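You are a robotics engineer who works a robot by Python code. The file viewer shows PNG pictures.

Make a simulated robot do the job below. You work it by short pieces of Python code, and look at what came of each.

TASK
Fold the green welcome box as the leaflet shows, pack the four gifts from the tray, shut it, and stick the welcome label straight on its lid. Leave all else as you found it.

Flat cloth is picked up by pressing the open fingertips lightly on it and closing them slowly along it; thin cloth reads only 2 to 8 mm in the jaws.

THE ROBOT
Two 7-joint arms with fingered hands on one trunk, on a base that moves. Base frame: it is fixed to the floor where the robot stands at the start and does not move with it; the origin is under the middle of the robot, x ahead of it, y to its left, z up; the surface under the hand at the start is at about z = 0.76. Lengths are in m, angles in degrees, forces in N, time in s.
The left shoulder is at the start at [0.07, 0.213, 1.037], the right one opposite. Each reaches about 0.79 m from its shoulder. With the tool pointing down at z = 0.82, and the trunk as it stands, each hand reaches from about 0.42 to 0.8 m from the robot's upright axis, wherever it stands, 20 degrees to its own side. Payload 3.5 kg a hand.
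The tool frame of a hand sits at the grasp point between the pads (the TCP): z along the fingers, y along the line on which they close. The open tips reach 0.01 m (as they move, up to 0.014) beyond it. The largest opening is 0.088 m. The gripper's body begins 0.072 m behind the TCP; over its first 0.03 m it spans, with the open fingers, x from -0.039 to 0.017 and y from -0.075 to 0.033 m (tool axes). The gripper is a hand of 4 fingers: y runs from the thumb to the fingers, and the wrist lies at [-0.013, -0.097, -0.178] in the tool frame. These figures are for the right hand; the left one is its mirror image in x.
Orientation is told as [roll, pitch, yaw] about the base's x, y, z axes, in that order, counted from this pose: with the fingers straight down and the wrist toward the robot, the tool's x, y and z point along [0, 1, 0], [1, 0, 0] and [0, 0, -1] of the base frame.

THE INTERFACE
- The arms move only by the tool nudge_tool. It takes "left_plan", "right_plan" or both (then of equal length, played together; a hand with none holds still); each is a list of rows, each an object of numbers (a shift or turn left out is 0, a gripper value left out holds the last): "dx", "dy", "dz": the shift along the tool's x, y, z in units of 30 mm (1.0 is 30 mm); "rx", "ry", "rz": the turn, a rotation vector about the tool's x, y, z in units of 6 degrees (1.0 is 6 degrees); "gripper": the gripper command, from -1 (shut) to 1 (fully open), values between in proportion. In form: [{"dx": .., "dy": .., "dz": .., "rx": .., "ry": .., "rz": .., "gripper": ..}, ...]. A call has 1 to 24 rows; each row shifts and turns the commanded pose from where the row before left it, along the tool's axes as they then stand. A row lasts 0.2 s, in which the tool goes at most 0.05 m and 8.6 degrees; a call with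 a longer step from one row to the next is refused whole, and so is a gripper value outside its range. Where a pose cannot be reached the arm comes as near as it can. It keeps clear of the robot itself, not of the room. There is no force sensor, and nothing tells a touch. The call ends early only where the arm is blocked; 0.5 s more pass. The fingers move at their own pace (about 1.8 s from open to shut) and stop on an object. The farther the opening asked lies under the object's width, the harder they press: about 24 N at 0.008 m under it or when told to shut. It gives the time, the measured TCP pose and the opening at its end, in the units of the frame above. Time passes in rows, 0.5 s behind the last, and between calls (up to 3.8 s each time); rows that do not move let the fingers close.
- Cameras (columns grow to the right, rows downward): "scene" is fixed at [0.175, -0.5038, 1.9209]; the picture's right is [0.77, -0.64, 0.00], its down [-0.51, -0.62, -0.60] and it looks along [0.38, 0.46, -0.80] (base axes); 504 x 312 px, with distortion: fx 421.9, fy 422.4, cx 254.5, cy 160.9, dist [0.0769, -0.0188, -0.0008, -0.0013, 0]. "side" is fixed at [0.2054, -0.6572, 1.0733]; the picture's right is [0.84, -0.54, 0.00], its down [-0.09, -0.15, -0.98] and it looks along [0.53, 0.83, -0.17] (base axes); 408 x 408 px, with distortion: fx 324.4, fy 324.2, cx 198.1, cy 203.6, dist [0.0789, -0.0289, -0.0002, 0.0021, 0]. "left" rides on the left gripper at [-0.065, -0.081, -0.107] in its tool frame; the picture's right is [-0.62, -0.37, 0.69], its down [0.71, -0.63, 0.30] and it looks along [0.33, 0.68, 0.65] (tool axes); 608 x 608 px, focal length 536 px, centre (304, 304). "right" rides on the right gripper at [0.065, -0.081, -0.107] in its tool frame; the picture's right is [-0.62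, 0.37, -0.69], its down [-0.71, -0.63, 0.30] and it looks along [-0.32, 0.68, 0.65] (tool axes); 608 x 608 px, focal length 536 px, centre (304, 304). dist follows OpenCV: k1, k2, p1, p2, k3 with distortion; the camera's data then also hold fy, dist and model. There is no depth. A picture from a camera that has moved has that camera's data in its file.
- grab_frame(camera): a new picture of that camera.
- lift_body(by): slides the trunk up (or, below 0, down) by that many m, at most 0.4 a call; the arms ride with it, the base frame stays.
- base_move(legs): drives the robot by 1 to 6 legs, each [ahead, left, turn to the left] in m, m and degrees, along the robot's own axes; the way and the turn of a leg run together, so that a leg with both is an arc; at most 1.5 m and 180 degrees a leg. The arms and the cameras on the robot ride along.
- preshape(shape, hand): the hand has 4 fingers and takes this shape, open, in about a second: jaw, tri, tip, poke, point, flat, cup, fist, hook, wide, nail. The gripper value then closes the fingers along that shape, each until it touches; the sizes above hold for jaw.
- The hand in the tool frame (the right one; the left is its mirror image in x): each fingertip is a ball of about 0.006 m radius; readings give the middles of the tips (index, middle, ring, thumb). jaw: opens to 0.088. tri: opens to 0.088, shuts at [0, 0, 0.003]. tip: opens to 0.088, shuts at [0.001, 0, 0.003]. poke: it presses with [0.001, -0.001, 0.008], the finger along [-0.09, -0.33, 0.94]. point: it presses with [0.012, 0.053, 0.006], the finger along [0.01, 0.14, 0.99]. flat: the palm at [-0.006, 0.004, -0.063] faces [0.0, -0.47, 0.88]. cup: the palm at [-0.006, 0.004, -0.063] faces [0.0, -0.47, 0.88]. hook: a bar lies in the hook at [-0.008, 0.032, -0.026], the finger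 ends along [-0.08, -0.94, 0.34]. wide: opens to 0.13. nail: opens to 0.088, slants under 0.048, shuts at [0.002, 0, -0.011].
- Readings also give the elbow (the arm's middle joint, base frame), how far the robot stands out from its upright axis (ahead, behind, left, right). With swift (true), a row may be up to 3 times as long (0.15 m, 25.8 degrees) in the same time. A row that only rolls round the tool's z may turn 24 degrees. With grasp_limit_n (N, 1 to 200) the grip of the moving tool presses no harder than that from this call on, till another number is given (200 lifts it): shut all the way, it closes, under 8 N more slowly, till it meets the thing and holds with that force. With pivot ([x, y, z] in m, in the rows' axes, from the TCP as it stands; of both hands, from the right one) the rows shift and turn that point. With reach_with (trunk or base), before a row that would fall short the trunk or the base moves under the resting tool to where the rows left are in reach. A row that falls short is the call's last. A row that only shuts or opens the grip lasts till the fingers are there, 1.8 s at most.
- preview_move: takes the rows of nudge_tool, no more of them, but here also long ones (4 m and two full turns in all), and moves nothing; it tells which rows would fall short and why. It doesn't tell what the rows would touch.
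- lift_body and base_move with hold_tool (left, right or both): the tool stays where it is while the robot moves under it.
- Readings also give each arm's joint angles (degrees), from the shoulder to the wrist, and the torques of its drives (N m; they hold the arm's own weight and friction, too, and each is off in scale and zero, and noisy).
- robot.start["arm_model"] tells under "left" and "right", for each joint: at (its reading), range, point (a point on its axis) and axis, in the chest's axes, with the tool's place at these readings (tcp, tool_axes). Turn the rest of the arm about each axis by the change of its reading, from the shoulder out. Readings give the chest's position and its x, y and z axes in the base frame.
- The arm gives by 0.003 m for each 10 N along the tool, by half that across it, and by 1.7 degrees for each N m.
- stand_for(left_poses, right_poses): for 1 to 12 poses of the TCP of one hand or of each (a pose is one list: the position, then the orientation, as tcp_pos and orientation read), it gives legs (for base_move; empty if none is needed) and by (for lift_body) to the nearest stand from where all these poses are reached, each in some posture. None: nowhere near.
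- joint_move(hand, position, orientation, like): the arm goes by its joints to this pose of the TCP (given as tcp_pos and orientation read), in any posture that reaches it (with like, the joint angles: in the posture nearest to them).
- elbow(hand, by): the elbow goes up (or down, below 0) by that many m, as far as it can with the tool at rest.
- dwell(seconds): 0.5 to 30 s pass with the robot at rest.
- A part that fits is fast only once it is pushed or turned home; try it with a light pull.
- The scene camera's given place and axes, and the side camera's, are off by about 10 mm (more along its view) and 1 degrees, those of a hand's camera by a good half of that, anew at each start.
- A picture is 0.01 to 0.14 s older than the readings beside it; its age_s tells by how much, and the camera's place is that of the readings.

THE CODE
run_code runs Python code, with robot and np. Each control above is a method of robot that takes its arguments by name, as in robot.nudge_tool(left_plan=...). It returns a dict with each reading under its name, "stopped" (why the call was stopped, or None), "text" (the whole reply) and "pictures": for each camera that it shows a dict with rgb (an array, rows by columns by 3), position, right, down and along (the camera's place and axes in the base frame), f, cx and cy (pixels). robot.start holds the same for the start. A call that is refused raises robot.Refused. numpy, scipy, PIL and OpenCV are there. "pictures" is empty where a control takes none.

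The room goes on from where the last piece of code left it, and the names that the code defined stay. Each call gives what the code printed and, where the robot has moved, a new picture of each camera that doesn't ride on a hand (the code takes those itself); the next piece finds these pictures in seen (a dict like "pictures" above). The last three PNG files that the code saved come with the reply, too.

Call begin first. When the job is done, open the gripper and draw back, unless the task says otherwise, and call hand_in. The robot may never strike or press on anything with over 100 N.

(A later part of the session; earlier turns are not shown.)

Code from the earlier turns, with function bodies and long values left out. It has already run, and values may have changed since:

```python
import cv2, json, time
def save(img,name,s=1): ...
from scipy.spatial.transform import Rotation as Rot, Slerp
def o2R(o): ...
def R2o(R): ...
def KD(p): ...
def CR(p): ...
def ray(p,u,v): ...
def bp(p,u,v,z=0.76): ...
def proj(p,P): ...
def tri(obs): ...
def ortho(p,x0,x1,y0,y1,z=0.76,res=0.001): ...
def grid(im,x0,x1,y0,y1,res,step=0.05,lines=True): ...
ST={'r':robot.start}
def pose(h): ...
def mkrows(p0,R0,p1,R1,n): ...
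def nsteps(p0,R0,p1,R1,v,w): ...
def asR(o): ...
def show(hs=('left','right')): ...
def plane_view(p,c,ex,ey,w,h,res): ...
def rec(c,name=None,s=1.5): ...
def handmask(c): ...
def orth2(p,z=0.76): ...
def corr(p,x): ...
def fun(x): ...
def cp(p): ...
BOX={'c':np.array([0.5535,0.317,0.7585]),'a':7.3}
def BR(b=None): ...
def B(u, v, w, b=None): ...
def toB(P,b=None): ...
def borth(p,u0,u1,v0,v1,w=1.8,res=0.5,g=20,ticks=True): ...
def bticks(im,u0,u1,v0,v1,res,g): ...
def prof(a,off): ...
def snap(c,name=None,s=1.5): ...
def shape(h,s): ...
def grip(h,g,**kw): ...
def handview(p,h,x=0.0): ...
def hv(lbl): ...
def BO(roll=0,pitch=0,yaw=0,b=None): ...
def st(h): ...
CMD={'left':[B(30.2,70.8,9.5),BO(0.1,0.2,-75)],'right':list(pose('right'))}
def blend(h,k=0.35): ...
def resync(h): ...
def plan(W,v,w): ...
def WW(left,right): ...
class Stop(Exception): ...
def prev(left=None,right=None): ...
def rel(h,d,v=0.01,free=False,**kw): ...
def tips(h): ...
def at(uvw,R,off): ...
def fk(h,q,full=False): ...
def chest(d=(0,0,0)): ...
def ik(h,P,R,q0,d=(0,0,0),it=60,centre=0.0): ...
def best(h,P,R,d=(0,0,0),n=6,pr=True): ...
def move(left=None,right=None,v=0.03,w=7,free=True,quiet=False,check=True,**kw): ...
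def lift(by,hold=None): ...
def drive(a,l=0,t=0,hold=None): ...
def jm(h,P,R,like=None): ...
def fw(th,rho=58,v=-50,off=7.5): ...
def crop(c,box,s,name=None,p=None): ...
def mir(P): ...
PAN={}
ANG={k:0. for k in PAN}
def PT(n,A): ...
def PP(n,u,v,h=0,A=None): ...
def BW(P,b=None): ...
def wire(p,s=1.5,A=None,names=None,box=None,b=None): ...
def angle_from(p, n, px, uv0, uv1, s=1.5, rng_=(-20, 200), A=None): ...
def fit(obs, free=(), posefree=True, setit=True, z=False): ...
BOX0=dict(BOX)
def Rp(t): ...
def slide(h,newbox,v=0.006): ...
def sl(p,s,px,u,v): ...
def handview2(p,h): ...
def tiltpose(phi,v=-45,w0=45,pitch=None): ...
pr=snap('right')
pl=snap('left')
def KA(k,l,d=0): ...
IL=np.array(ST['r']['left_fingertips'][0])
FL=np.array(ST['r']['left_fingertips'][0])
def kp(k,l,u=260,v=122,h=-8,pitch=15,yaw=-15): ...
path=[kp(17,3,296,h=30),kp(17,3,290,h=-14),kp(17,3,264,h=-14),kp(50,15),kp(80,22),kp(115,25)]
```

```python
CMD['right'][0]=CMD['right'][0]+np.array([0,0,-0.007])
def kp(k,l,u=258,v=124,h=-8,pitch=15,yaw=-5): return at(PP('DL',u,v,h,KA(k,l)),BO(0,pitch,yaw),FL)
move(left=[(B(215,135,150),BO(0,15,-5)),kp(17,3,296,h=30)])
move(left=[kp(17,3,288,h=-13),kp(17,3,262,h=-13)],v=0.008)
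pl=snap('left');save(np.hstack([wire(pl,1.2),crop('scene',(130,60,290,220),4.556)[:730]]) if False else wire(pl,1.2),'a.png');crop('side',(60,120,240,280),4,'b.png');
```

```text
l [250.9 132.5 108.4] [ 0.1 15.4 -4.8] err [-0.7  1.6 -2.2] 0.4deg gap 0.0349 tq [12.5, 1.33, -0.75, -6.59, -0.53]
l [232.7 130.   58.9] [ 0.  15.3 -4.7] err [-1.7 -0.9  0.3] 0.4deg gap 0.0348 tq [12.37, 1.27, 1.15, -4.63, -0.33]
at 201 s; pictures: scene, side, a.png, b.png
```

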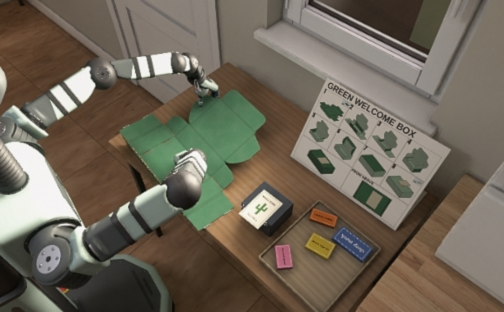

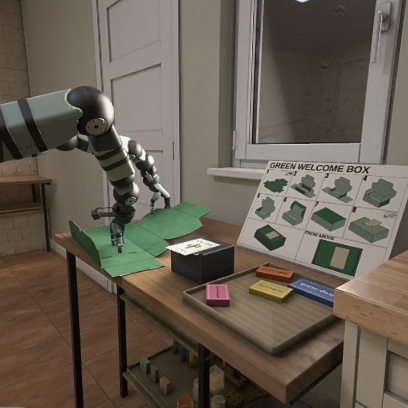

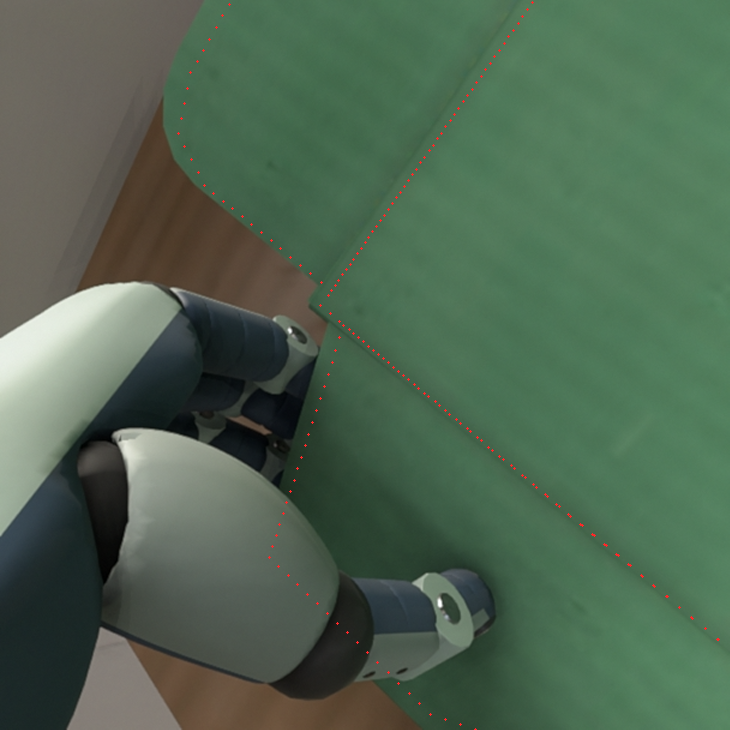

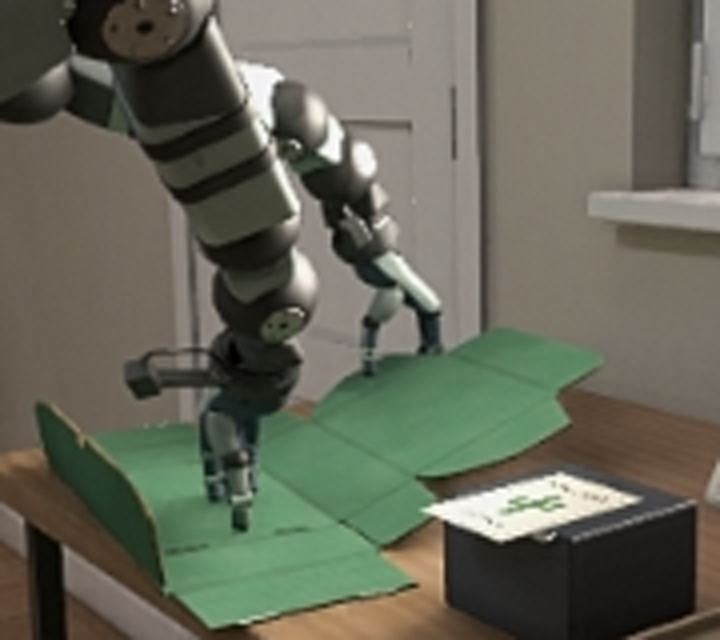

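```python
move(left=[kp(k,l,u=260,h=-10) for k,l in ((22,8),(28,13),(35,18),(43,21),(52,22))],v=0.01,free=False)
a=crop('side',(50,80,250,290),3.5);st('right')
move(left=[kp(k,l,u=258) for k,l in ((60,23),(68,23),(76,24))],v=0.01,free=False)
b=crop('side',(50,80,250,290),3.5);st('right');save(np.hstack([a,b]),'b.png')
ANG['K']=74;ANG['lid']=22
pr=snap('right');pl=snap('left')
save(np.hstack([wire(pl,1.2),wire(pr,1.2)]),'a.png');
```

```text
l [135.2 130.9 173.4] [ 0.  14.7 -5. ] err [-1.8 -0.1 -0.2] 0.3deg gap 0.0352 tq [10.21, -1.08, 3.12, -4.31, -0.49]
r [ 10.6 -52.4  14. ] [-0.1 -0.8 83.1] tips [[4.4, 36.5, 3.1], [-10.0, 36.3, 3.3], [-22.4, 37.5, 0.5], [-1.1, -38.5, 1.4]] tq [19.96, 1.28, 2.61, -2.87, -0.21, 0.3, -0.02]
l [ 57.5 130.7 192.1] [-0.  14.8 -5. ] err [ 0.  -0.3  0.9] 0.2deg gap 0.0346 tq [7.88, -1.98, 3.15, -3.5, -0.48]
r [ 10.9 -52.6  14. ] [-0.2 -0.6 83. ] tips [[4.4, 36.5, 3.1], [-9.9, 36.3, 3.1], [-22.4, 37.5, 0.5], [0.4, -37.4, 1.8]] tq [19.9, 0.91, 2.52, -2.79, -0.4, 0.2, -0.02]
at 208 s; pictures: scene, side, b.png, a.png
```

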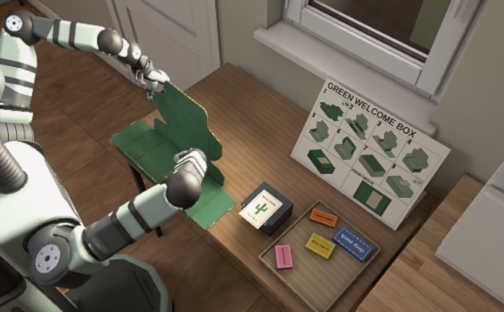

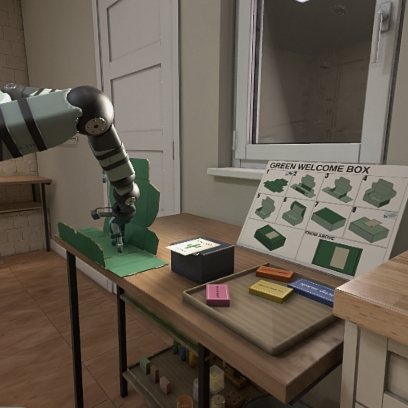

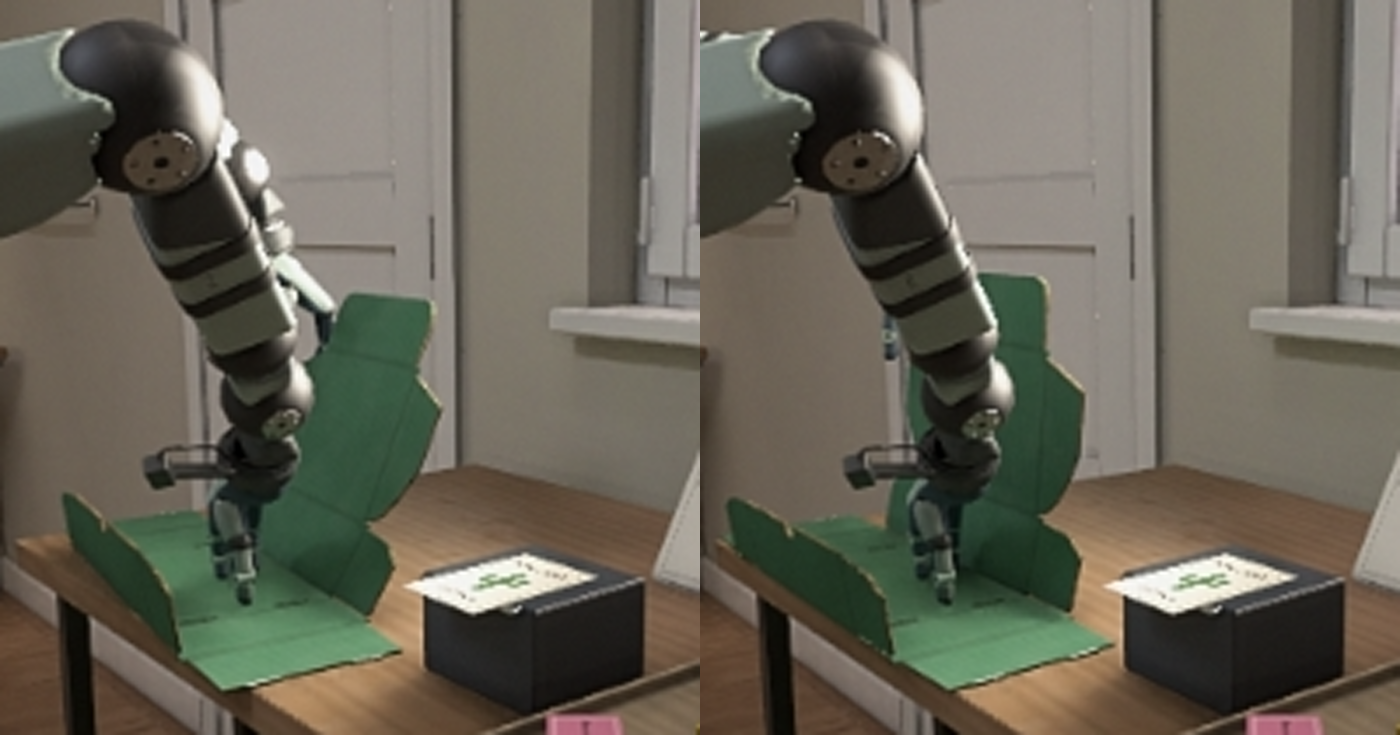

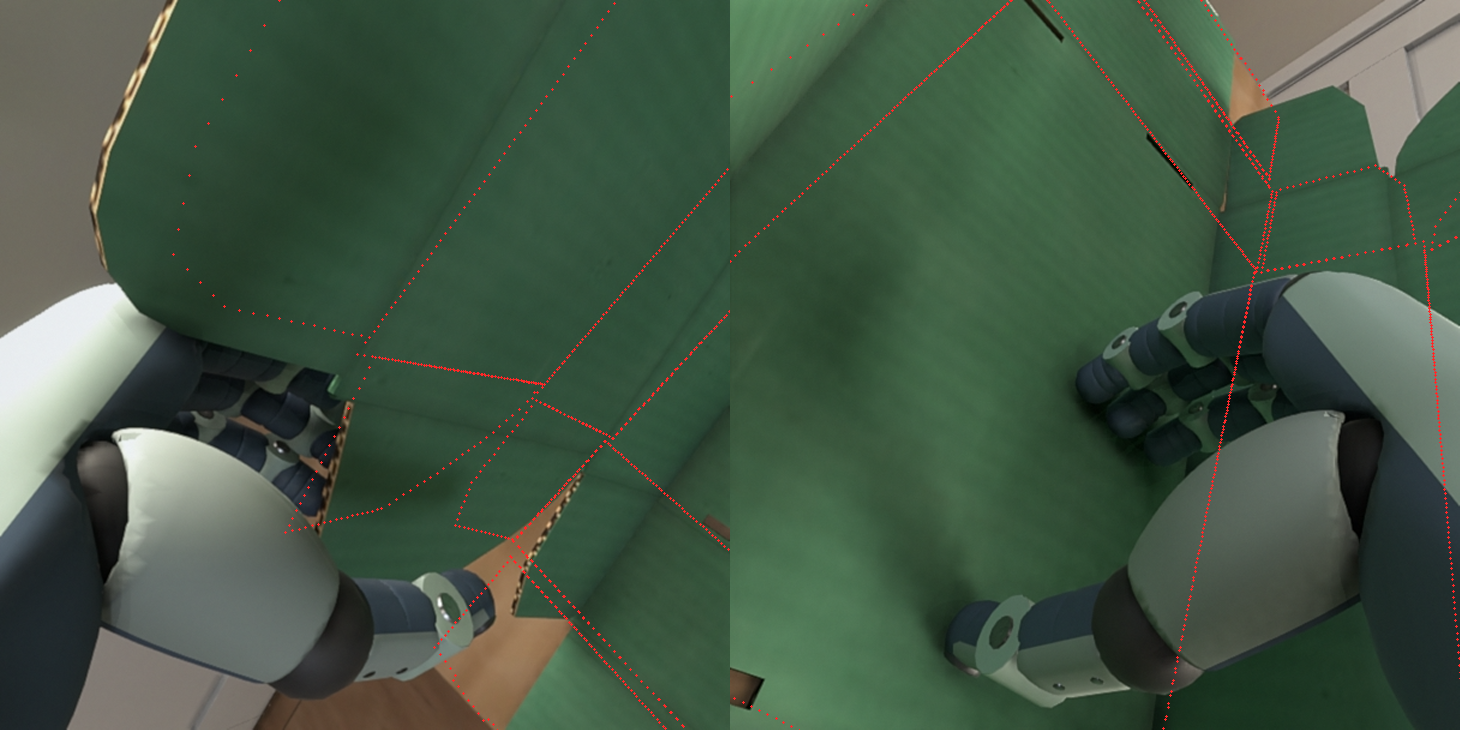

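```python
resync('right');rel('right',[0,0,-9],v=0.004)
pr=snap('right');pl=snap('left')
ANG['K']=62
fit([(pr,1.2,(33,680),'base',(-24,-106.5,1)),(pr,1.2,(333,40),'base',(-24,110,1)),(pr,1.2,(418,134),'base',(24,110,1)),(pr,1.2,(492,210),'base',(76,113,1)),(pr,1.2,(428,690),'base',(74.5,-100,1),(74.5,100,1)),
 (pr,1.2,(602,86),'eKL',(126,182,0)),(pl,1.2,(514,613),'eKL',(126,182,0)),(pl,1.2,(335,378),'lid',(288.5,104.5,1))],free=['K','lid'])
print(toB(BOX['c'],BOX0))
save(np.hstack([wire(pl,1.2),wire(pr,1.2)]),'a.png');
```

```text
r [ 10.8 -52.4  13.4] [-0.4 -0.6 83. ] err [-0.1  0.2  8.4] 0.2deg gap 0.0604 tq [10.37, -0.29, -0.85, -0.97, 2.13]
shift(box frame) [-16.   -3.4   0. ] a 6.2 {'K': np.float64(80.3), 'lid': np.float64(0.8)} res [-4.7  3.   1.7 -1.7  0.9  0.7  2.2  5.7 -1.2  4.3 -3.1 -1.3 -0.5 -5.9  5.9]
[-62.4389  16.5024   0.    ]
at 209 s; pictures: scene, side, a.png
```

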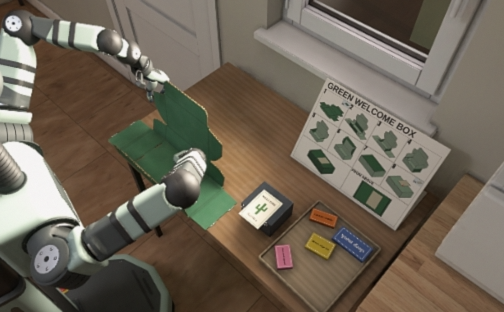

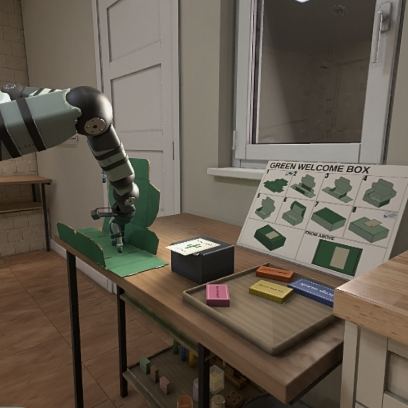

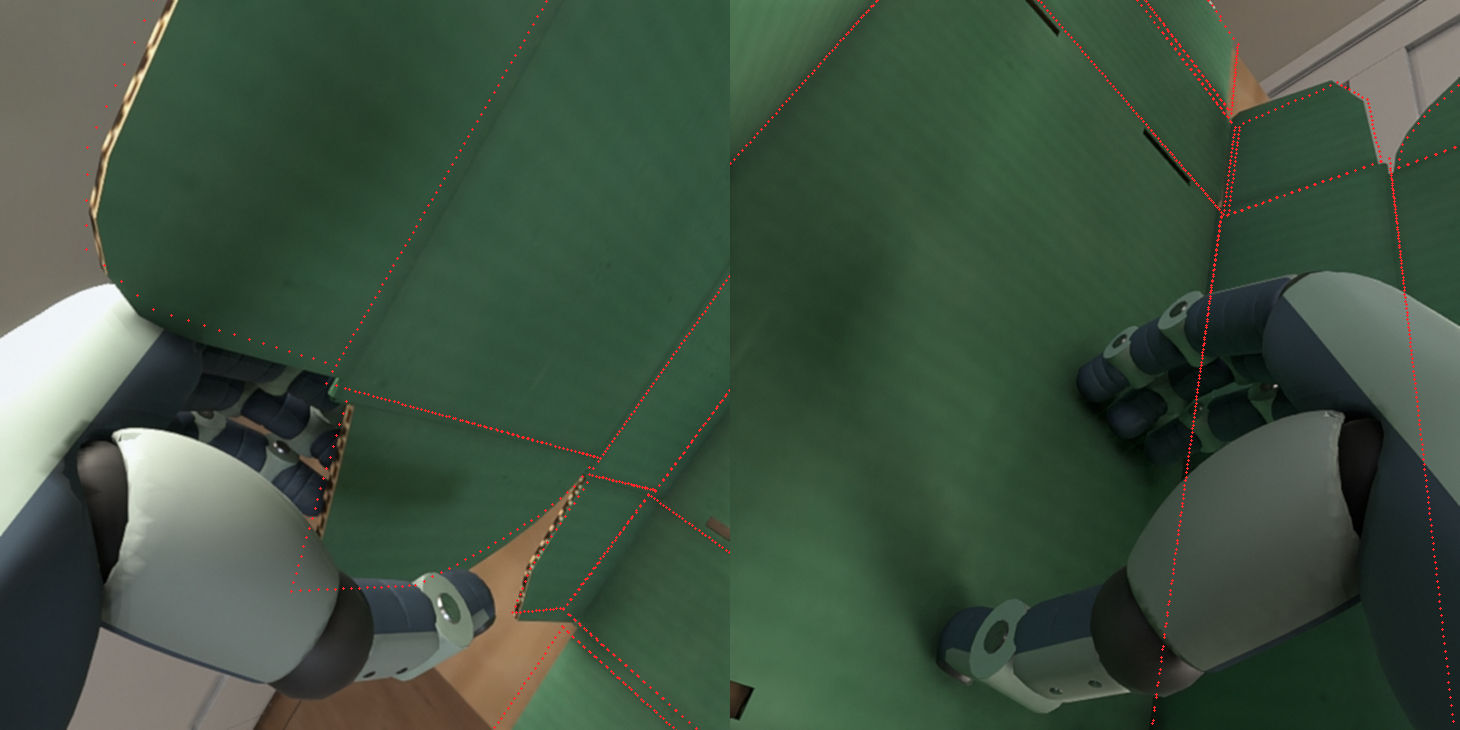

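```python
move(left=[kp(k,1,u=258) for k in (72,62,52,42)],v=0.01,free=False)
pl=snap('left');ANG['K']=45;a=wire(pl,1.2)
pr=snap('right');save(np.hstack([a,wire(pr,1.2)]),'a.png')
prev(right=[(B(10,-100,100),BO(0,0,70)),(B(10,-205,60),BO(0,0,15)),(B(10,-205,4),None)])
```

```text
l [194.6 132.7 128.9] [-0.2 14.8 -5. ] err [1.5 1.8 0.4] 0.3deg gap 0.0338 tq [10.96, 0.34, 2.34, -3.99, -0.53]
every row is in reach
right fingertips at the last pose, as now bent (base frame): [[0.553, 0.139, 0.759], [0.558, 0.126, 0.759], [0.563, 0.113, 0.761], [0.485, 0.108, 0.76]]
at 214 s; pictures: scene, side, a.png
```

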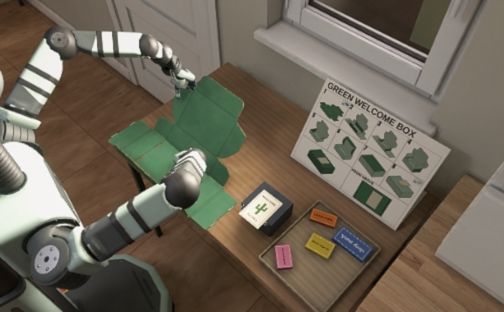

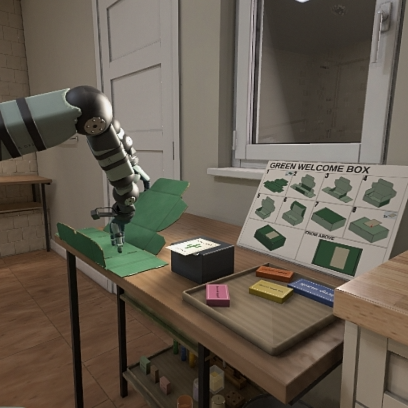

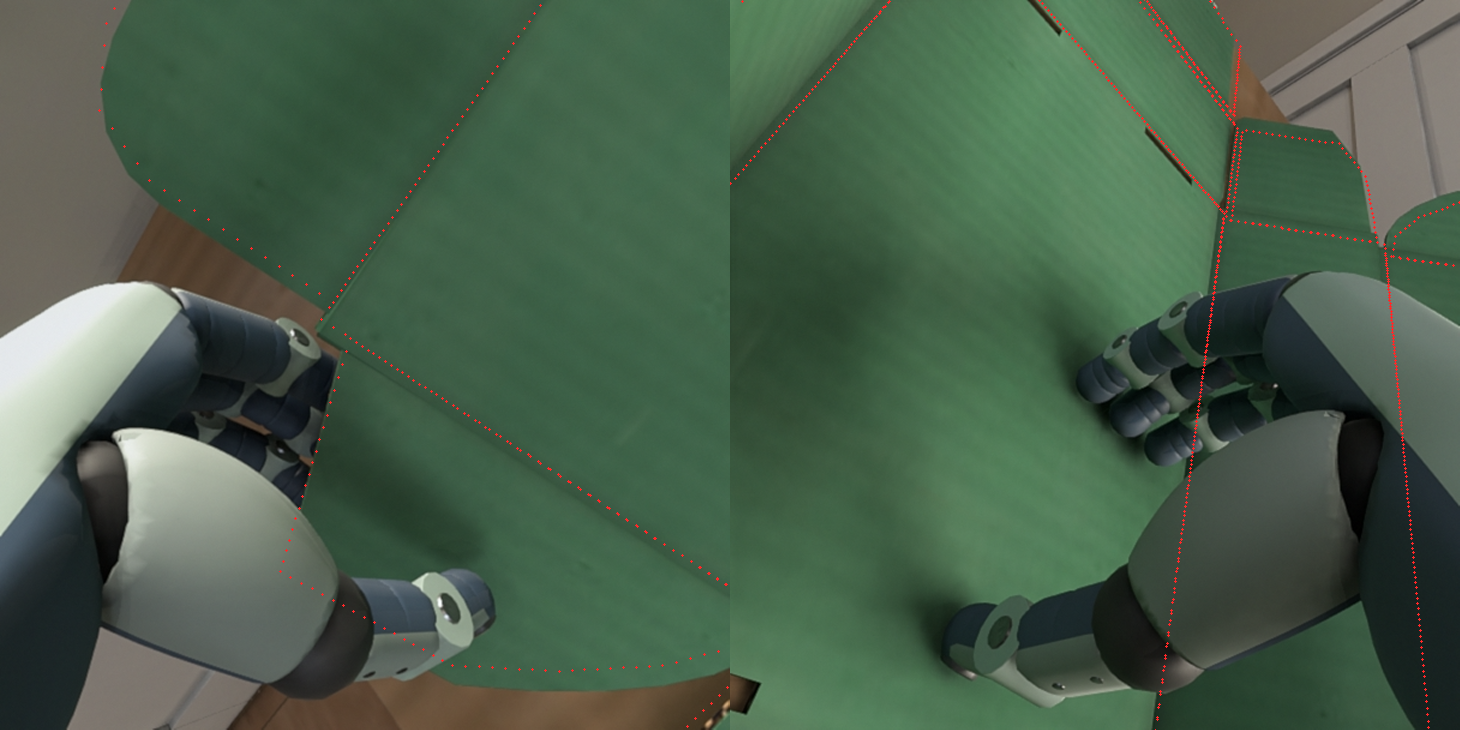

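```python
rel('right',[0,0,30],v=0.01,free=True)
move(right=[(B(10,-120,100),BO(0,0,60)),(B(8,-218,60),BO(0,0,25),0.6),(B(8,-218,28),None)],v=0.025)
move(right=(B(8,-218,1),None),v=0.006,free=False)
move(left=[kp(k,1,u=256) for k in (50,60,70,80,90,100,110)],v=0.01,free=False)
ANG['K']=108
pr=snap('right');pl=snap('left')
save(np.hstack([wire(pl,1.2),wire(pr,1.2)]),'a.png');
```

```text
r [ 19.6 -52.7  34.4] [-0.1 -0.5 75.8] err [-1.1 -0.6 -0.6] 0.2deg gap 0.0597 tq [20.51, 1.87, 3.76, -2.48, -1.4]
r [   8.3 -220.5   28.4] [ 0.1 -0.1 24.9] err [ 0.3 -2.5  0.4] 0.2deg gap 0.0688 tq [18.01, -0.7, 3.79, -1.72, -1.18]
r [   9.1 -217.2   12.7] [-0.2 -0.8 24.5] err [ 1.1  0.8 11.7] 0.9deg gap 0.0677 tq [3.58, -1.47, -1.17, 1.51, 2.08]
l [ -5.  131.6 181.8] [-0.2 14.7 -5. ] err [-1.1  0.6 -1. ] 0.4deg gap 0.035 tq [5.99, -1.95, 2.54, -3.92, -0.13]
at 226 s; pictures: scene, side, a.png
```

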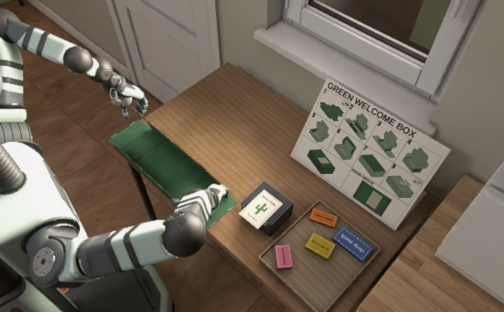

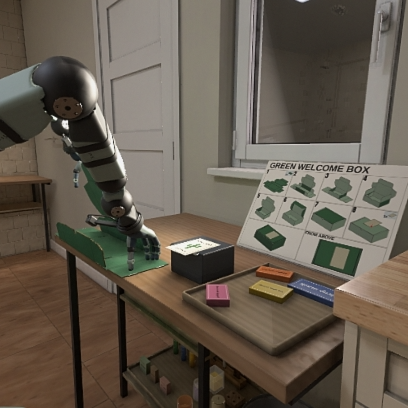

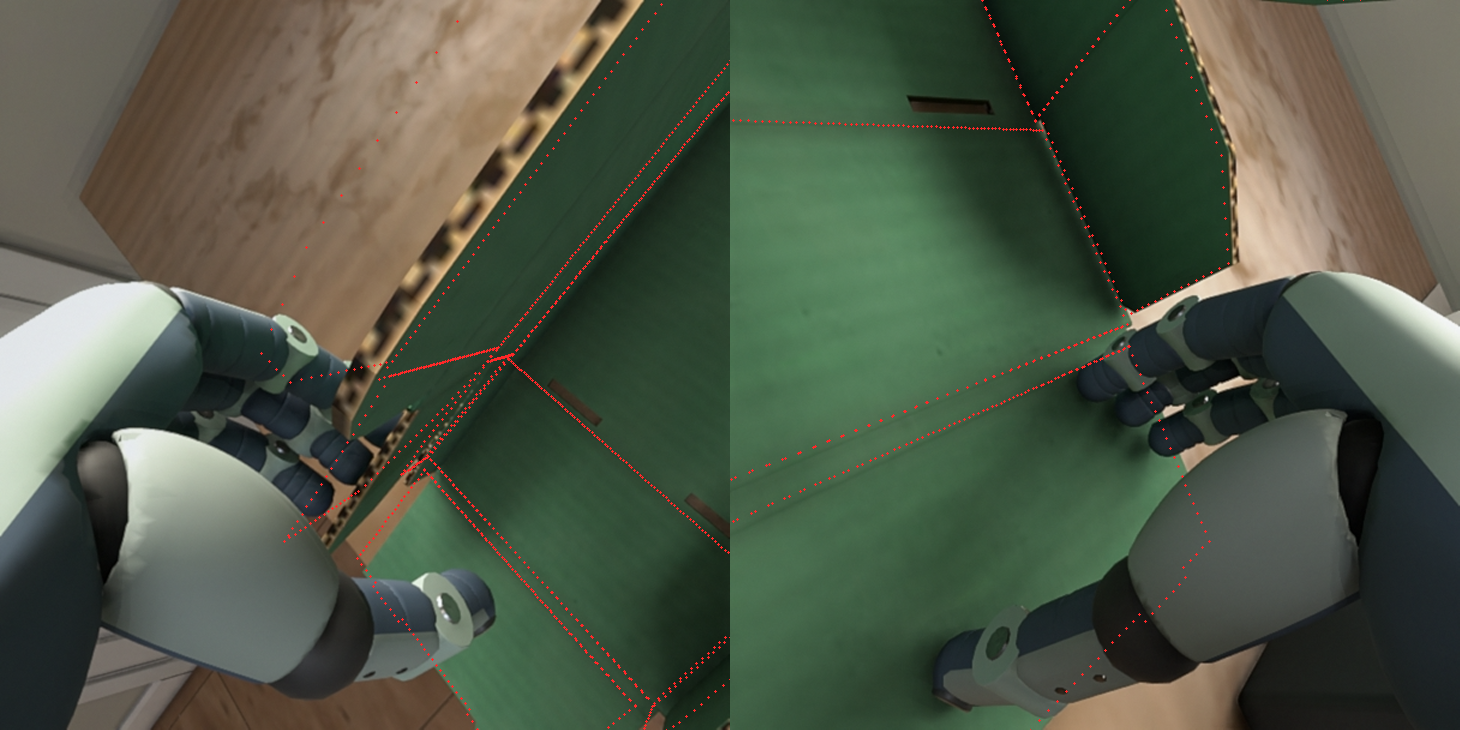

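```python
move(left=[kp(k,2,u=254,pitch=p_) for k,p_ in ((118,16),(126,18),(133,20))],v=0.008,free=False)
pr=snap('right');ANG['K']=131;a=wire(pr,1.2)
move(left=[kp(k,2,u=255,pitch=p_) for k,p_ in ((122,18),(110,15),(98,15),(86,15),(79,15))],v=0.01,free=False)
pr2=snap('right');ANG['K']=88
save(np.hstack([a,wire(pr2,1.2)]),'a.png');
```

```text
l [-66.2 130.4 146.2] [-0.1 19.5 -4.9] err [-0.2 -0.4 -0.1] 0.5deg gap 0.0352 tq [4.59, -2.03, 2.07, -3.33, -0.38]
l [ 88.6 131.6 187.5] [ 0.2 15.  -5. ] err [-2.6  0.7  0.8] 0.2deg gap 0.0348 tq [7.75, -1.5, 2.88, -4.48, -0.53]
at 233 s; pictures: scene, side, a.png
```

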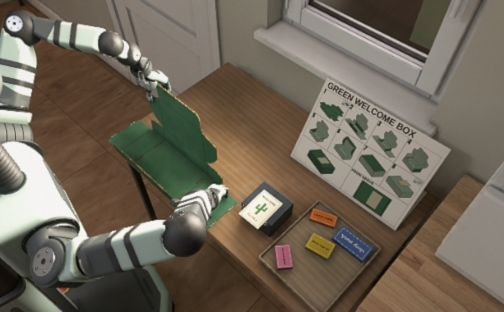

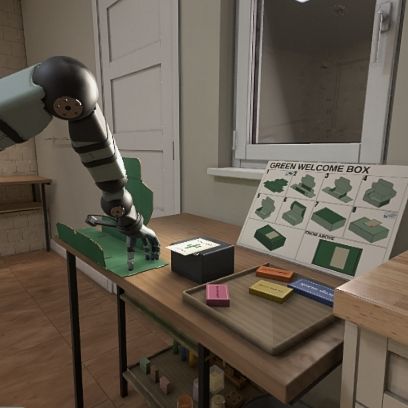

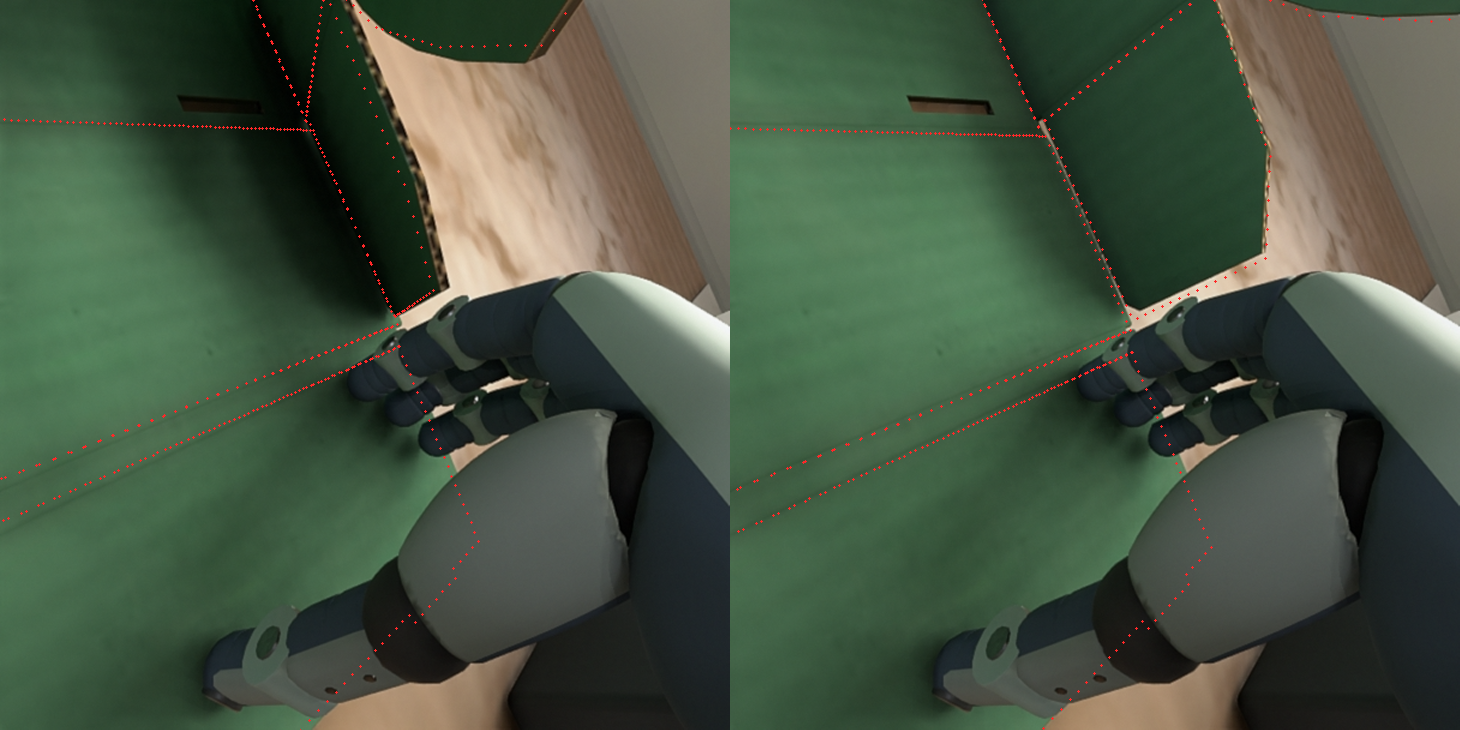

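```python
move(left=[(CMD['left'][0]+BR()@np.array([0,0.02,0.035]),None),(B(70,230,230),BO(0,5,-30))],v=0.015)
move(left=(B(0,220,150),BO(0,-5,-75),-1))
rel('right',[0,0,30],v=0.01,free=True)
move(right=[(B(-10,-200,110),BO(0,0,60),0.4)])
def chain(P,r,n=3):
    P=np.array(P,float);out=[]
    for i in range(len(P)-1):
        for t in np.linspace(0,1,n,endpoint=False): out.append([*(P[i]*(1-t)+P[i+1]*t),r[i]*(1-t)+r[i+1]*t])
    return out+[[*P[-1],r[-1]]]
def spheres(h,shp='jaw',g=-1):
    S={}
    S['palm']=sum([chain([(x,25,-65),(x*0.8-3,-10,-82),(x*0.6-5,-35,-100)],[10,14,19]) for x in (5,-11,-27)],[])
    S['collar']=chain([(-13,-54,-122),(-13,-75,-150),(-13,-97,-178)],[33,30,42])
    S['cam']=chain([(20,-70,-118),(70,-90,-116),(78,-108,-135)],[9,18,16])
    I=lambda *a:tuple(np.interp(g,[-1,-0.3,1],[p[k] for p in a]) for k in range(2))
    fr=[8,7,6.5,6]
    if shp=='jaw':
        S['index']=chain([(4,27,-63),(5,*I((11,-26),(32,-25),(40,-25))),(5,*I((6,-5),(28,-4),(47,-5))),(5,*I((4,4),(21,3),(50,2)))],fr)
        for n,x,dz in (('mid',-9,0),('ring',-23,-3)):
            S[n]=chain([(x-2,27,-63),(x,*I((21,-24+dz),(37,-26+dz),(48,-29+dz))),(x,*I((11,-4+dz),(29,-5+dz),(52,-7+dz))),(x,*I((4,3+dz),(21,3+dz),(50,3+dz)))],fr)
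        S['thumb']=chain([(5,-24,-62),(2,*I((-23,-38),(-34,-40),(-34,-40))),(0,*I((-14,-10),(-30,-11),(-44,-12))),(0,*I((-7,3),(-22,3),(-50,1)))],[15,9,7,6.5])
    elif shp=='flat':
        S['index']=chain([(5,27,-63),(7,56,-38),(8,71,-23),(8.4,79,-18)],fr);S['mid']=chain([(-10,27,-63),(-9,60,-36),(-9,76,-19),(-9,83,-10)],fr);S['ring']=chain([(-26,25,-63),(-27,54,-38),(-27,70,-22),(-27,76,-14)],fr)
        S['thumb']=chain([(12,-10,-70),(24,3,-55),(33,28,-45),(37,45,-38)],[15,9,7,6.5])
    else:
        S['mid']=chain([(-10,27,-63),(-8,25,-22),(-8,2,-22),(-8,-4,-40)],fr);S['ring']=chain([(-26,25,-63),(-22,22,-26),(-21,0,-28),(-21,-6,-46)],fr)
        if shp=='point':
            S['index']=chain([(5,27,-63),(8,46,-31),(10,53,-10),(11,54,-1)],fr);S['thumb']=chain([(8,-15,-65),(12,-9,-44),(15,13,-23),(15.5,28,-23)],[15,9,7,6.5])
        elif shp=='nail':
            S['index']=chain([(4,27,-63),(2,48,-33),(1,40,-14),(0,27.5,-10)],fr);S['thumb']=chain([(5,-24,-62),(2,-37,-41),(0,-45,-16),(0,-28,-10)],[15,9,7,6.5])
        elif shp=='poke':
            S['index']=chain([(4,27,-63),(3,12,-26),(2,6,-5),(1,3.7,2.6)],fr);S['thumb']=chain([(6,-24,-62),(8,-32,-39),(10,-13,-17),(11,2,-31)],[15,9,7,6.5])
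    S={k:np.array(v) for k,v in S.items()}
    if h=='left':
        for v in S.values(): v[:,0]*=-1
    return S
def placed(S,P,R): 
    Rb=BR().T@R;t=toB(P);return {k:np.c_[v[:,:3]@Rb.T+t,v[:,3]] for k,v in S.items()}
def pdist(n,X,A):
    R,t=PT(n,A);L=(X[:,:3]-t)@R;poly=np.array(PAN[n][3],np.float32)
    d=np.array([max(0,-cv2.pointPolygonTest(poly,(float(a),float(b)),True)) for a,b,_ in L])
    return np.hypot(d,L[:,2])-X[:,3]-1.2
def clear(S,P,R,A=None,thr=8,skip=()):
    A=A or ANG;X=placed(S,P,R);out=[]
    for n in PAN:
        if n in skip: continue
        d,k=min((pdist(n,v,A).min(),k) for k,v in X.items())
        if d<thr: out.append('%s/%s %.0f'%(n,k,d))
    d,k=min(((v[:,2]-v[:,3]).min(),k) for k,v in X.items())
    if d<thr: out.append('table/%s %.0f'%(k,d))
    return out
def hh(S1,p1,S2,p2):
    X,Y=placed(S1,*p1[:2]),placed(S2,*p2[:2])
    return min((round((np.linalg.norm(a[:,None,:3]-b[None,:,:3],axis=2)-a[:,None,3]-b[None,:,3]).min()),k,l) for k,a in X.items() for l,b in Y.items())
def pushed(n,S,path,A=None,pr=True,other=None):
    A=dict(A or ANG);prevp=None
    for P,R in [p[:2] for p in path]:
        seg=[(P,R)] if prevp is None else [(prevp[0]+(P-prevp[0])*t,Slerp([0,1],Rot.from_matrix([prevp[1],R]))(t).as_matrix()) for t in np.linspace(0,1,int(np.linalg.norm(P-prevp[0])/0.003)+2)[1:]]
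        for p_,r_ in seg:
            X=placed(S,p_,r_);XX=np.vstack(list(X.values()));k=0
            while pdist(n,XX,A).min()<0 and k<40: A[n]+=1;k+=1
        d,kk=min((pdist(n,v,A).min(),k) for k,v in X.items());i=pdist(n,X[kk],A).argmin();R_,t_=PT(n,A)
        if pr: print(toB(P).round(),n,round(A[n]),'by',kk,'at',((X[kk][i,:3]-t_)@R_)[:2].round(),'d%.0f'%d,clear(S,P,R,A,skip=(n,)),hh(S,(P,R),*other) if other else '')
        prevp=(P,R)
    return A
pr=snap('right');pl=snap('left')
save(np.hstack([wire(pl,1.2),wire(pr,1.2)]),'a.png');
```

```text
l [ 69.9 230.8 230.7] [  0.    4.7 -30.4] err [-0.1  0.8  0.7] 0.5deg gap 0.0348 tq [5.33, -6.62, 3.58, -3.54, -0.87]
l [ -1.5 221.  148.5] [  0.   -5.3 -75.1] err [-1.5  1.  -1.5] 0.3deg gap 0.0 tq [4.45, -7.76, 3.85, -1.57, -0.97]
r [   7.1 -217.1   30.6] [ 0.1 -0.2 24.9] err [-0.9  0.9 -0.4] 0.2deg gap 0.0689 tq [18.97, -0.08, 3.64, -2.16, -1.01]
r [  -9.7 -198.6  109.4] [ 0.1  0.2 60.1] err [ 0.3  1.4 -0.6] 0.3deg gap 0.0625 tq [16.84, -0.4, 4.23, -2.82, -1.39]
at 241 s; pictures: scene, side, a.png
```

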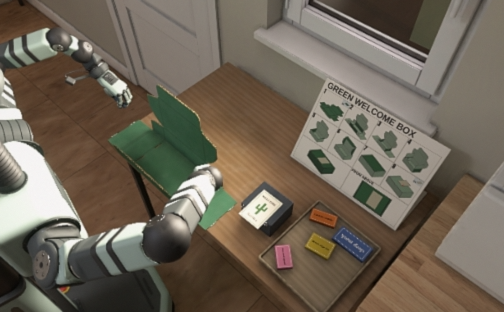

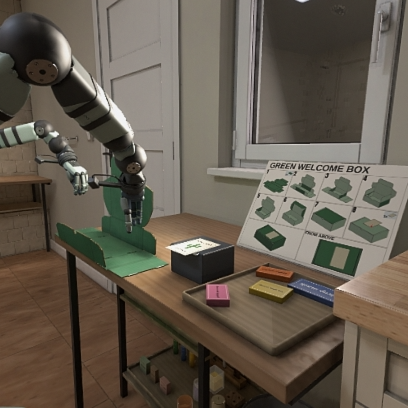

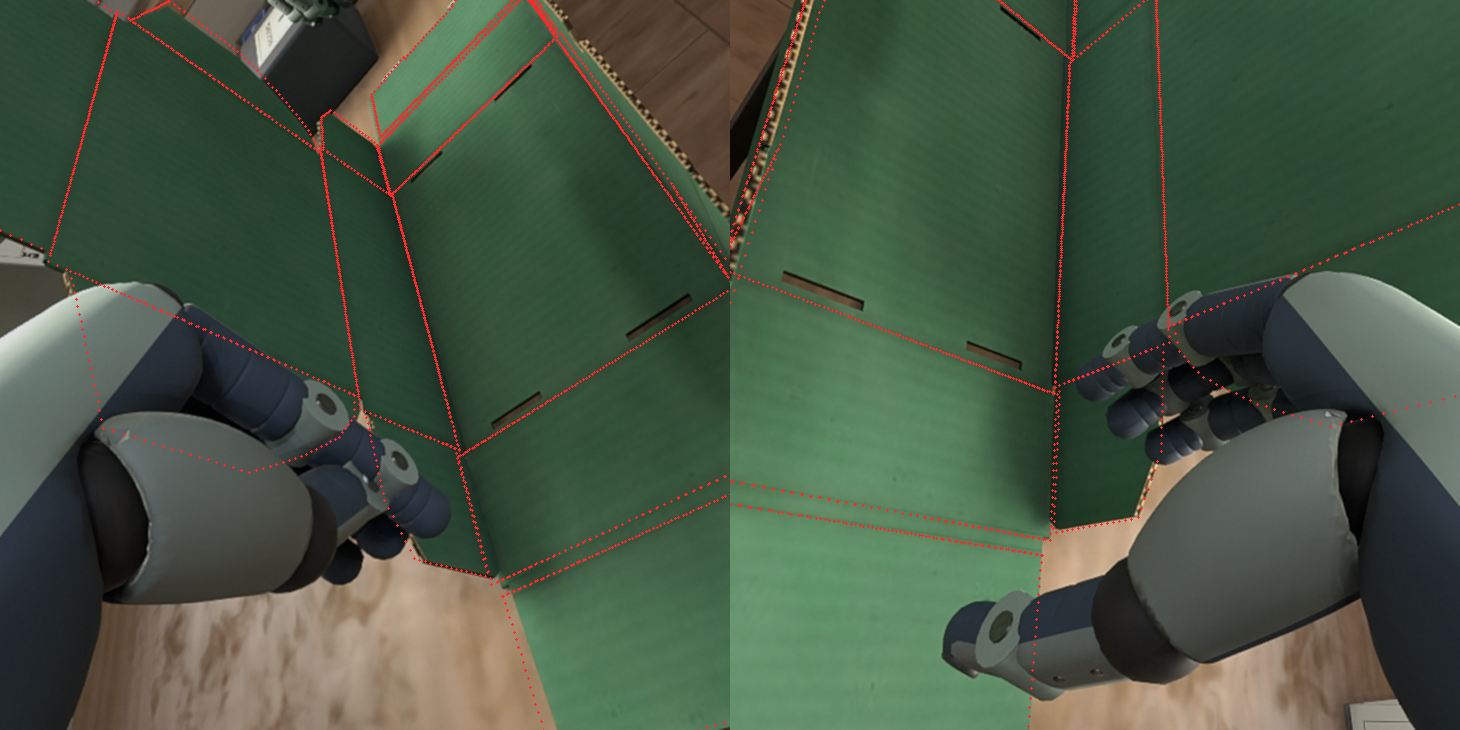

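```python
ANG['F']=84;ANG['lid']=1
SLc=spheres('left','jaw',-1);SRh=spheres('right','jaw',0.4)
holdR=(B(8,-50,13),BO(0,0,90));print(clear(SRh,*holdR,thr=20))
off=np.array([0.005,0.004,0.003])
def fpath(ths,v=40,rho=56): return [at(fw(t,rho,v,9),BO(0,np.interp(t,[85,135],[-20,0]),0),off) for t in ths]
path=fpath((72,85,100,115,128,136,142))
A=pushed('F',SLc,path,other=(SRh,holdR))
prev(left=[(B(-110,60,120),BO(0,-10,-20))]+path)
```

```text
['base/mid 2', 'DR/collar 15', 'table/mid 4']
[-105.   35.   53.] F 84 by mid at [-143.   44.] d6 [] (100, 'index', 'index')
[-93.  35.  57.] F 89 by mid at [-146.   44.] d0 [] (89, 'index', 'index')
[-78.  35.  60.] F 102 by mid at [-140.   44.] d0 [] (77, 'index', 'index')
[-63.  35.  58.] F 116 by mid at [-140.   44.] d0 [] (64, 'index', 'index')
[-51.  35.  53.] F 128 by mid at [-140.   44.] d1 [] (52, 'index', 'palm')
[-44.  35.  49.] F 135 by index at [-130.   30.] d0 [] (47, 'index', 'palm')
[-40.  35.  46.] F 141 by index at [-130.   30.] d0 [] (44, 'index', 'palm')
left hand would fall short: row 1, 2, 3, 4, 5, 6, 7, 8 (row 1: joint 4 at its end (1 is at the shoulder); short by 0.116 m and 32.0 degrees; another posture of the arm reaches the last pose; with reach_with the robot looks for a place from which the rows are in reach)
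left fingertips at the last pose, as now bent (base frame): [[0.443, 0.35, 0.803], [0.441, 0.364, 0.804], [0.447, 0.378, 0.804], [0.46, 0.359, 0.809]]
at 243 s; pictures: scene, side
```

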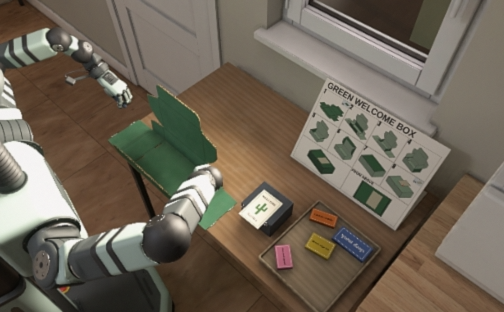

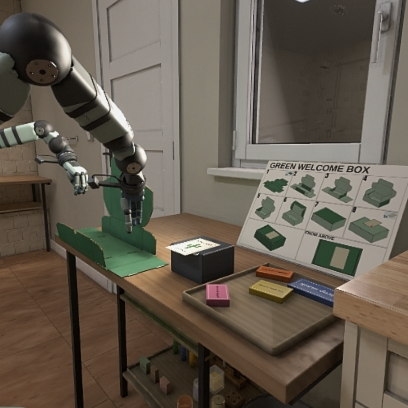

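```python
drive(-0.11,0.0,9)
move(right=[(B(-5,-130,110),BO(0,0,85)),(B(5,-50,100),BO(0,0,90)),(B(5,-50,28),None)],v=0.025)
move(right=(B(5,-50,3),None),v=0.006,free=False)
move(left=[(B(-110,130,130),BO(0,-10,-30)),(B(-112,35,100),BO(0,-20,0))])
move(left=path[0],v=0.012)
move(left=path[1:],v=0.006,free=False)
pl=snap('left');ANG['F']=138;a=wire(pl,1.2)
move(left=fpath((128,112,98,84,74)),v=0.008,free=False)
move(left=(B(-112,35,110),BO(0,-15,0)))
pl=snap('left');ANG['F']=90
save(np.hstack([a,wire(pl,1.2)]),'a.png');
```

```text
drive [-0.0606, 0.2669, 4.2] None []
r [  3.3 -48.8  29. ] [-0.1  0.1 90.2] err [-1.7  1.2  1. ] 0.3deg gap 0.0625 tq [25.37, 1.53, 3.32, -3.04, -1.14]
r [  4.3 -47.5  13.5] [-0.6 -0.2 90.3] err [-0.7  2.5 10.5] 0.7deg gap 0.0609 tq [9.77, 0.21, -0.92, -1.07, 1.51]
l [-115.3   35.5  101.6] [  0.2 -20.   -0.1] err [-3.3  0.5  1.6] 0.2deg gap 0.0 tq [7.04, 6.08, 0.42, -1.53, 0.74]
l [-107.8   36.6   52.9] [  0.2 -20.   -0.1] err [-2.6  1.6 -0. ] 0.2deg gap 0.0 tq [7.49, 5.55, 0.47, -0.71, 0.88]
l [-44.   33.5  49.2] [ 0.   0.  -0.3] err [-4.1 -1.5  3.6] 0.3deg gap 0.0 tq [7.92, 3.42, 1.02, -4.61, -0.13]
l [-104.9   34.1   55.5] [ -0.1 -20.1   0. ] err [-1.5 -0.9  1.7] 0.1deg gap 0.0 tq [7.56, 5.33, 0.39, -1.34, 0.78]
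l [-112.9   36.6  112.6] [  0. -15.   0.] err [-0.9  1.6  2.6] 0.0deg gap 0.0 tq [7.29, 4.78, 1.25, -2.46, 0.66]
at 264 s; pictures: scene, side, a.png
```

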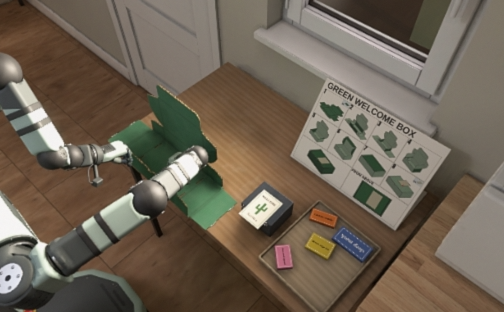

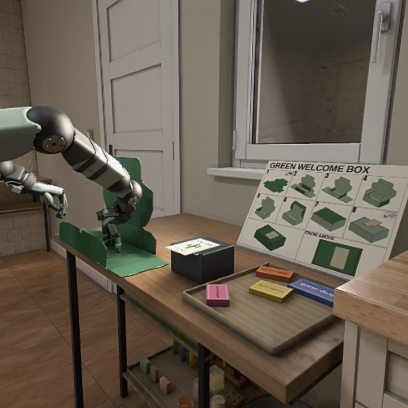

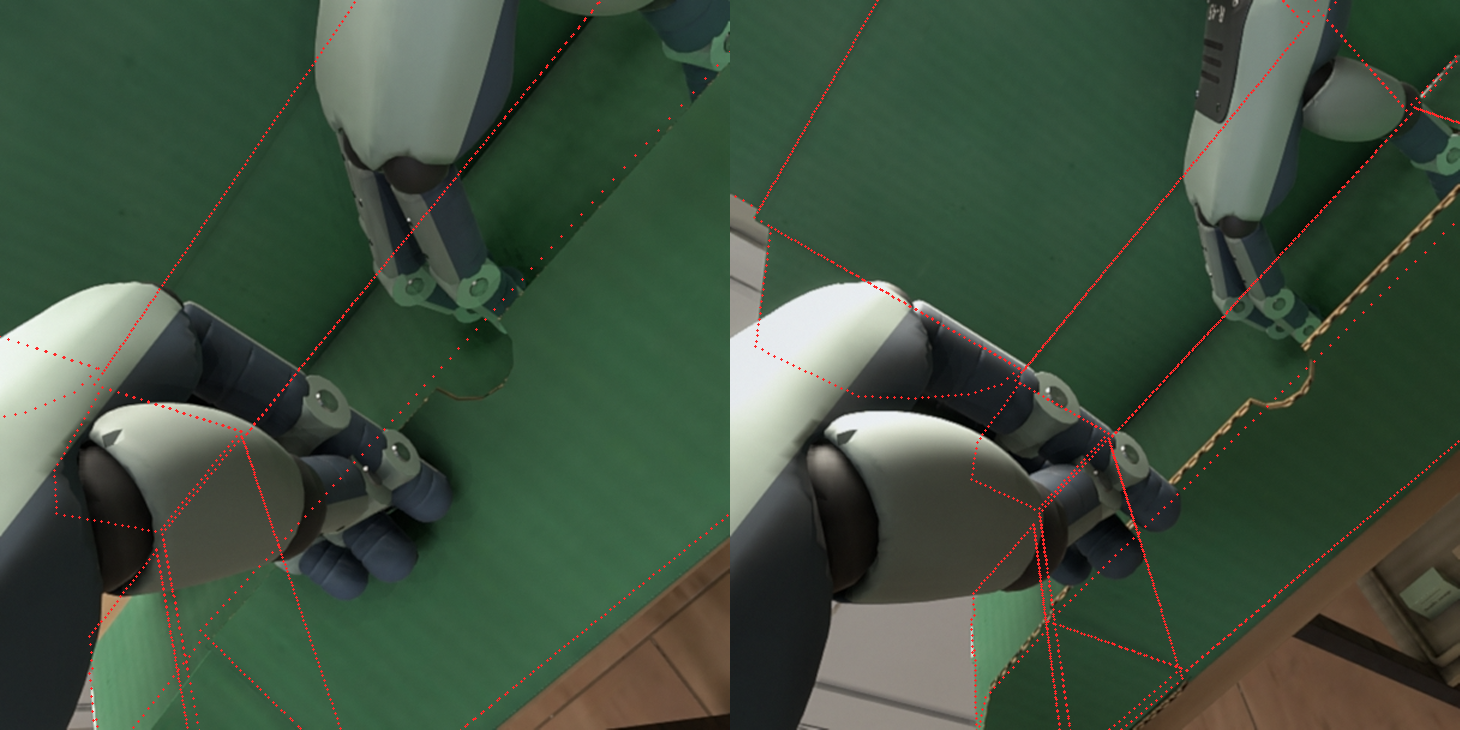

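```python
ANG['F']=92
holdR=(B(5,-50,13),BO(0,0,90))
def pp(u,v,w=24,yaw=-90,pitch=-25,roll=0): return (B(u,v,w),BO(roll,pitch,yaw))
pathK=[pp(100,215,60,-75),pp(100,170,24,-75),pp(72,166,24,-75),pp(45,160,24,-80),pp(22,146,24,-85),pp(10,125,24,-88),pp(9,105,24,-90),pp(12,90,24,-90),pp(16,84,24,-90)]
A=pushed('eKL',SLc,pathK,other=(SRh,holdR))
A['eKL']=90
pathF=[pp(-125,215,60,-85),pp(-122,168,24,-85),pp(-95,168,24,-85),pp(-68,164,24,-88),pp(-45,150,24,-90),pp(-32,128,24),pp(-30,106,24),pp(-33,92,24),pp(-36,85,24)]
A=pushed('eFL',SLc,pathF,A=A,other=(SRh,holdR))
prev(left=[pp(-60,220,130,-60)]+pathK);prev(left=[pp(-60,220,130,-60)]+pathF)
```

```text
[100. 215.  60.] eKL 0 by index at [132. 209.] d27 [] (214, 'index', 'ring')
[100. 170.  24.] eKL 0 by index at [126. 170.] d10 [] (172, 'index', 'ring')
[ 72. 166.  24.] eKL 19 by index at [125. 166.] d0 [] (160, 'index', 'ring')
[ 45. 160.  24.] eKL 47 by index at [ 94. 166.] d0 [] (149, 'mid', 'ring')
[ 22. 146.  24.] eKL 71 by index at [ 94. 176.] d1 [] (131, 'mid', 'ring')
[ 10. 125.  24.] eKL 94 by mid at [126. 169.] d0 [] (110, 'mid', 'mid')
[  9. 105.  24.] eKL 119 by ring at [129. 158.] d1 [] (90, 'mid', 'mid')
[12. 90. 24.] eKL 135 by ring at [129. 162.] d0 [] (75, 'mid', 'mid')
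[16. 84. 24.] eKL 143 by ring at [130. 163.] d0 [] (69, 'mid', 'ring')
[-125.  215.   60.] eFL 0 by ring at [-140.  211.] d36 [] (234, 'ring', 'index')
[-122.  168.   24.] eFL 0 by ring at [-108.  163.] d17 [] (188, 'ring', 'index')
[-95. 168.  24.] eFL 11 by ring at [-109.  162.] d0 [] (176, 'ring', 'mid')
[-68. 164.  24.] eFL 41 by ring at [-132.  164.] d0 [] (161, 'ring', 'mid')
[-45. 150.  24.] eFL 67 by ring at [-133.  170.] d0 [] (140, 'ring', 'mid')
[-32. 128.  24.] eFL 92 by mid at [-130.  161.] d1 [] (116, 'ring', 'mid')
[-30. 106.  24.] eFL 117 by index at [-97. 152.] d0 [] (94, 'ring', 'mid')
[-33.  92.  24.] eFL 135 by index at [-97. 155.] d0 [] (81, 'ring', 'mid')
[-36.  85.  24.] eFL 144 by index at [-97. 157.] d0 [] (75, 'ring', 'mid')
every row is in reach
left fingertips at the last pose, as now bent (base frame): [[0.492, 0.407, 0.78], [0.505, 0.417, 0.781], [0.519, 0.411, 0.783], [0.499, 0.403, 0.788]]
every row is in reach
left fingertips at the last pose, as now bent (base frame): [[0.44, 0.403, 0.78], [0.453, 0.412, 0.781], [0.467, 0.406, 0.783], [0.447, 0.399, 0.788]]
at 266 s; pictures: scene, side
```

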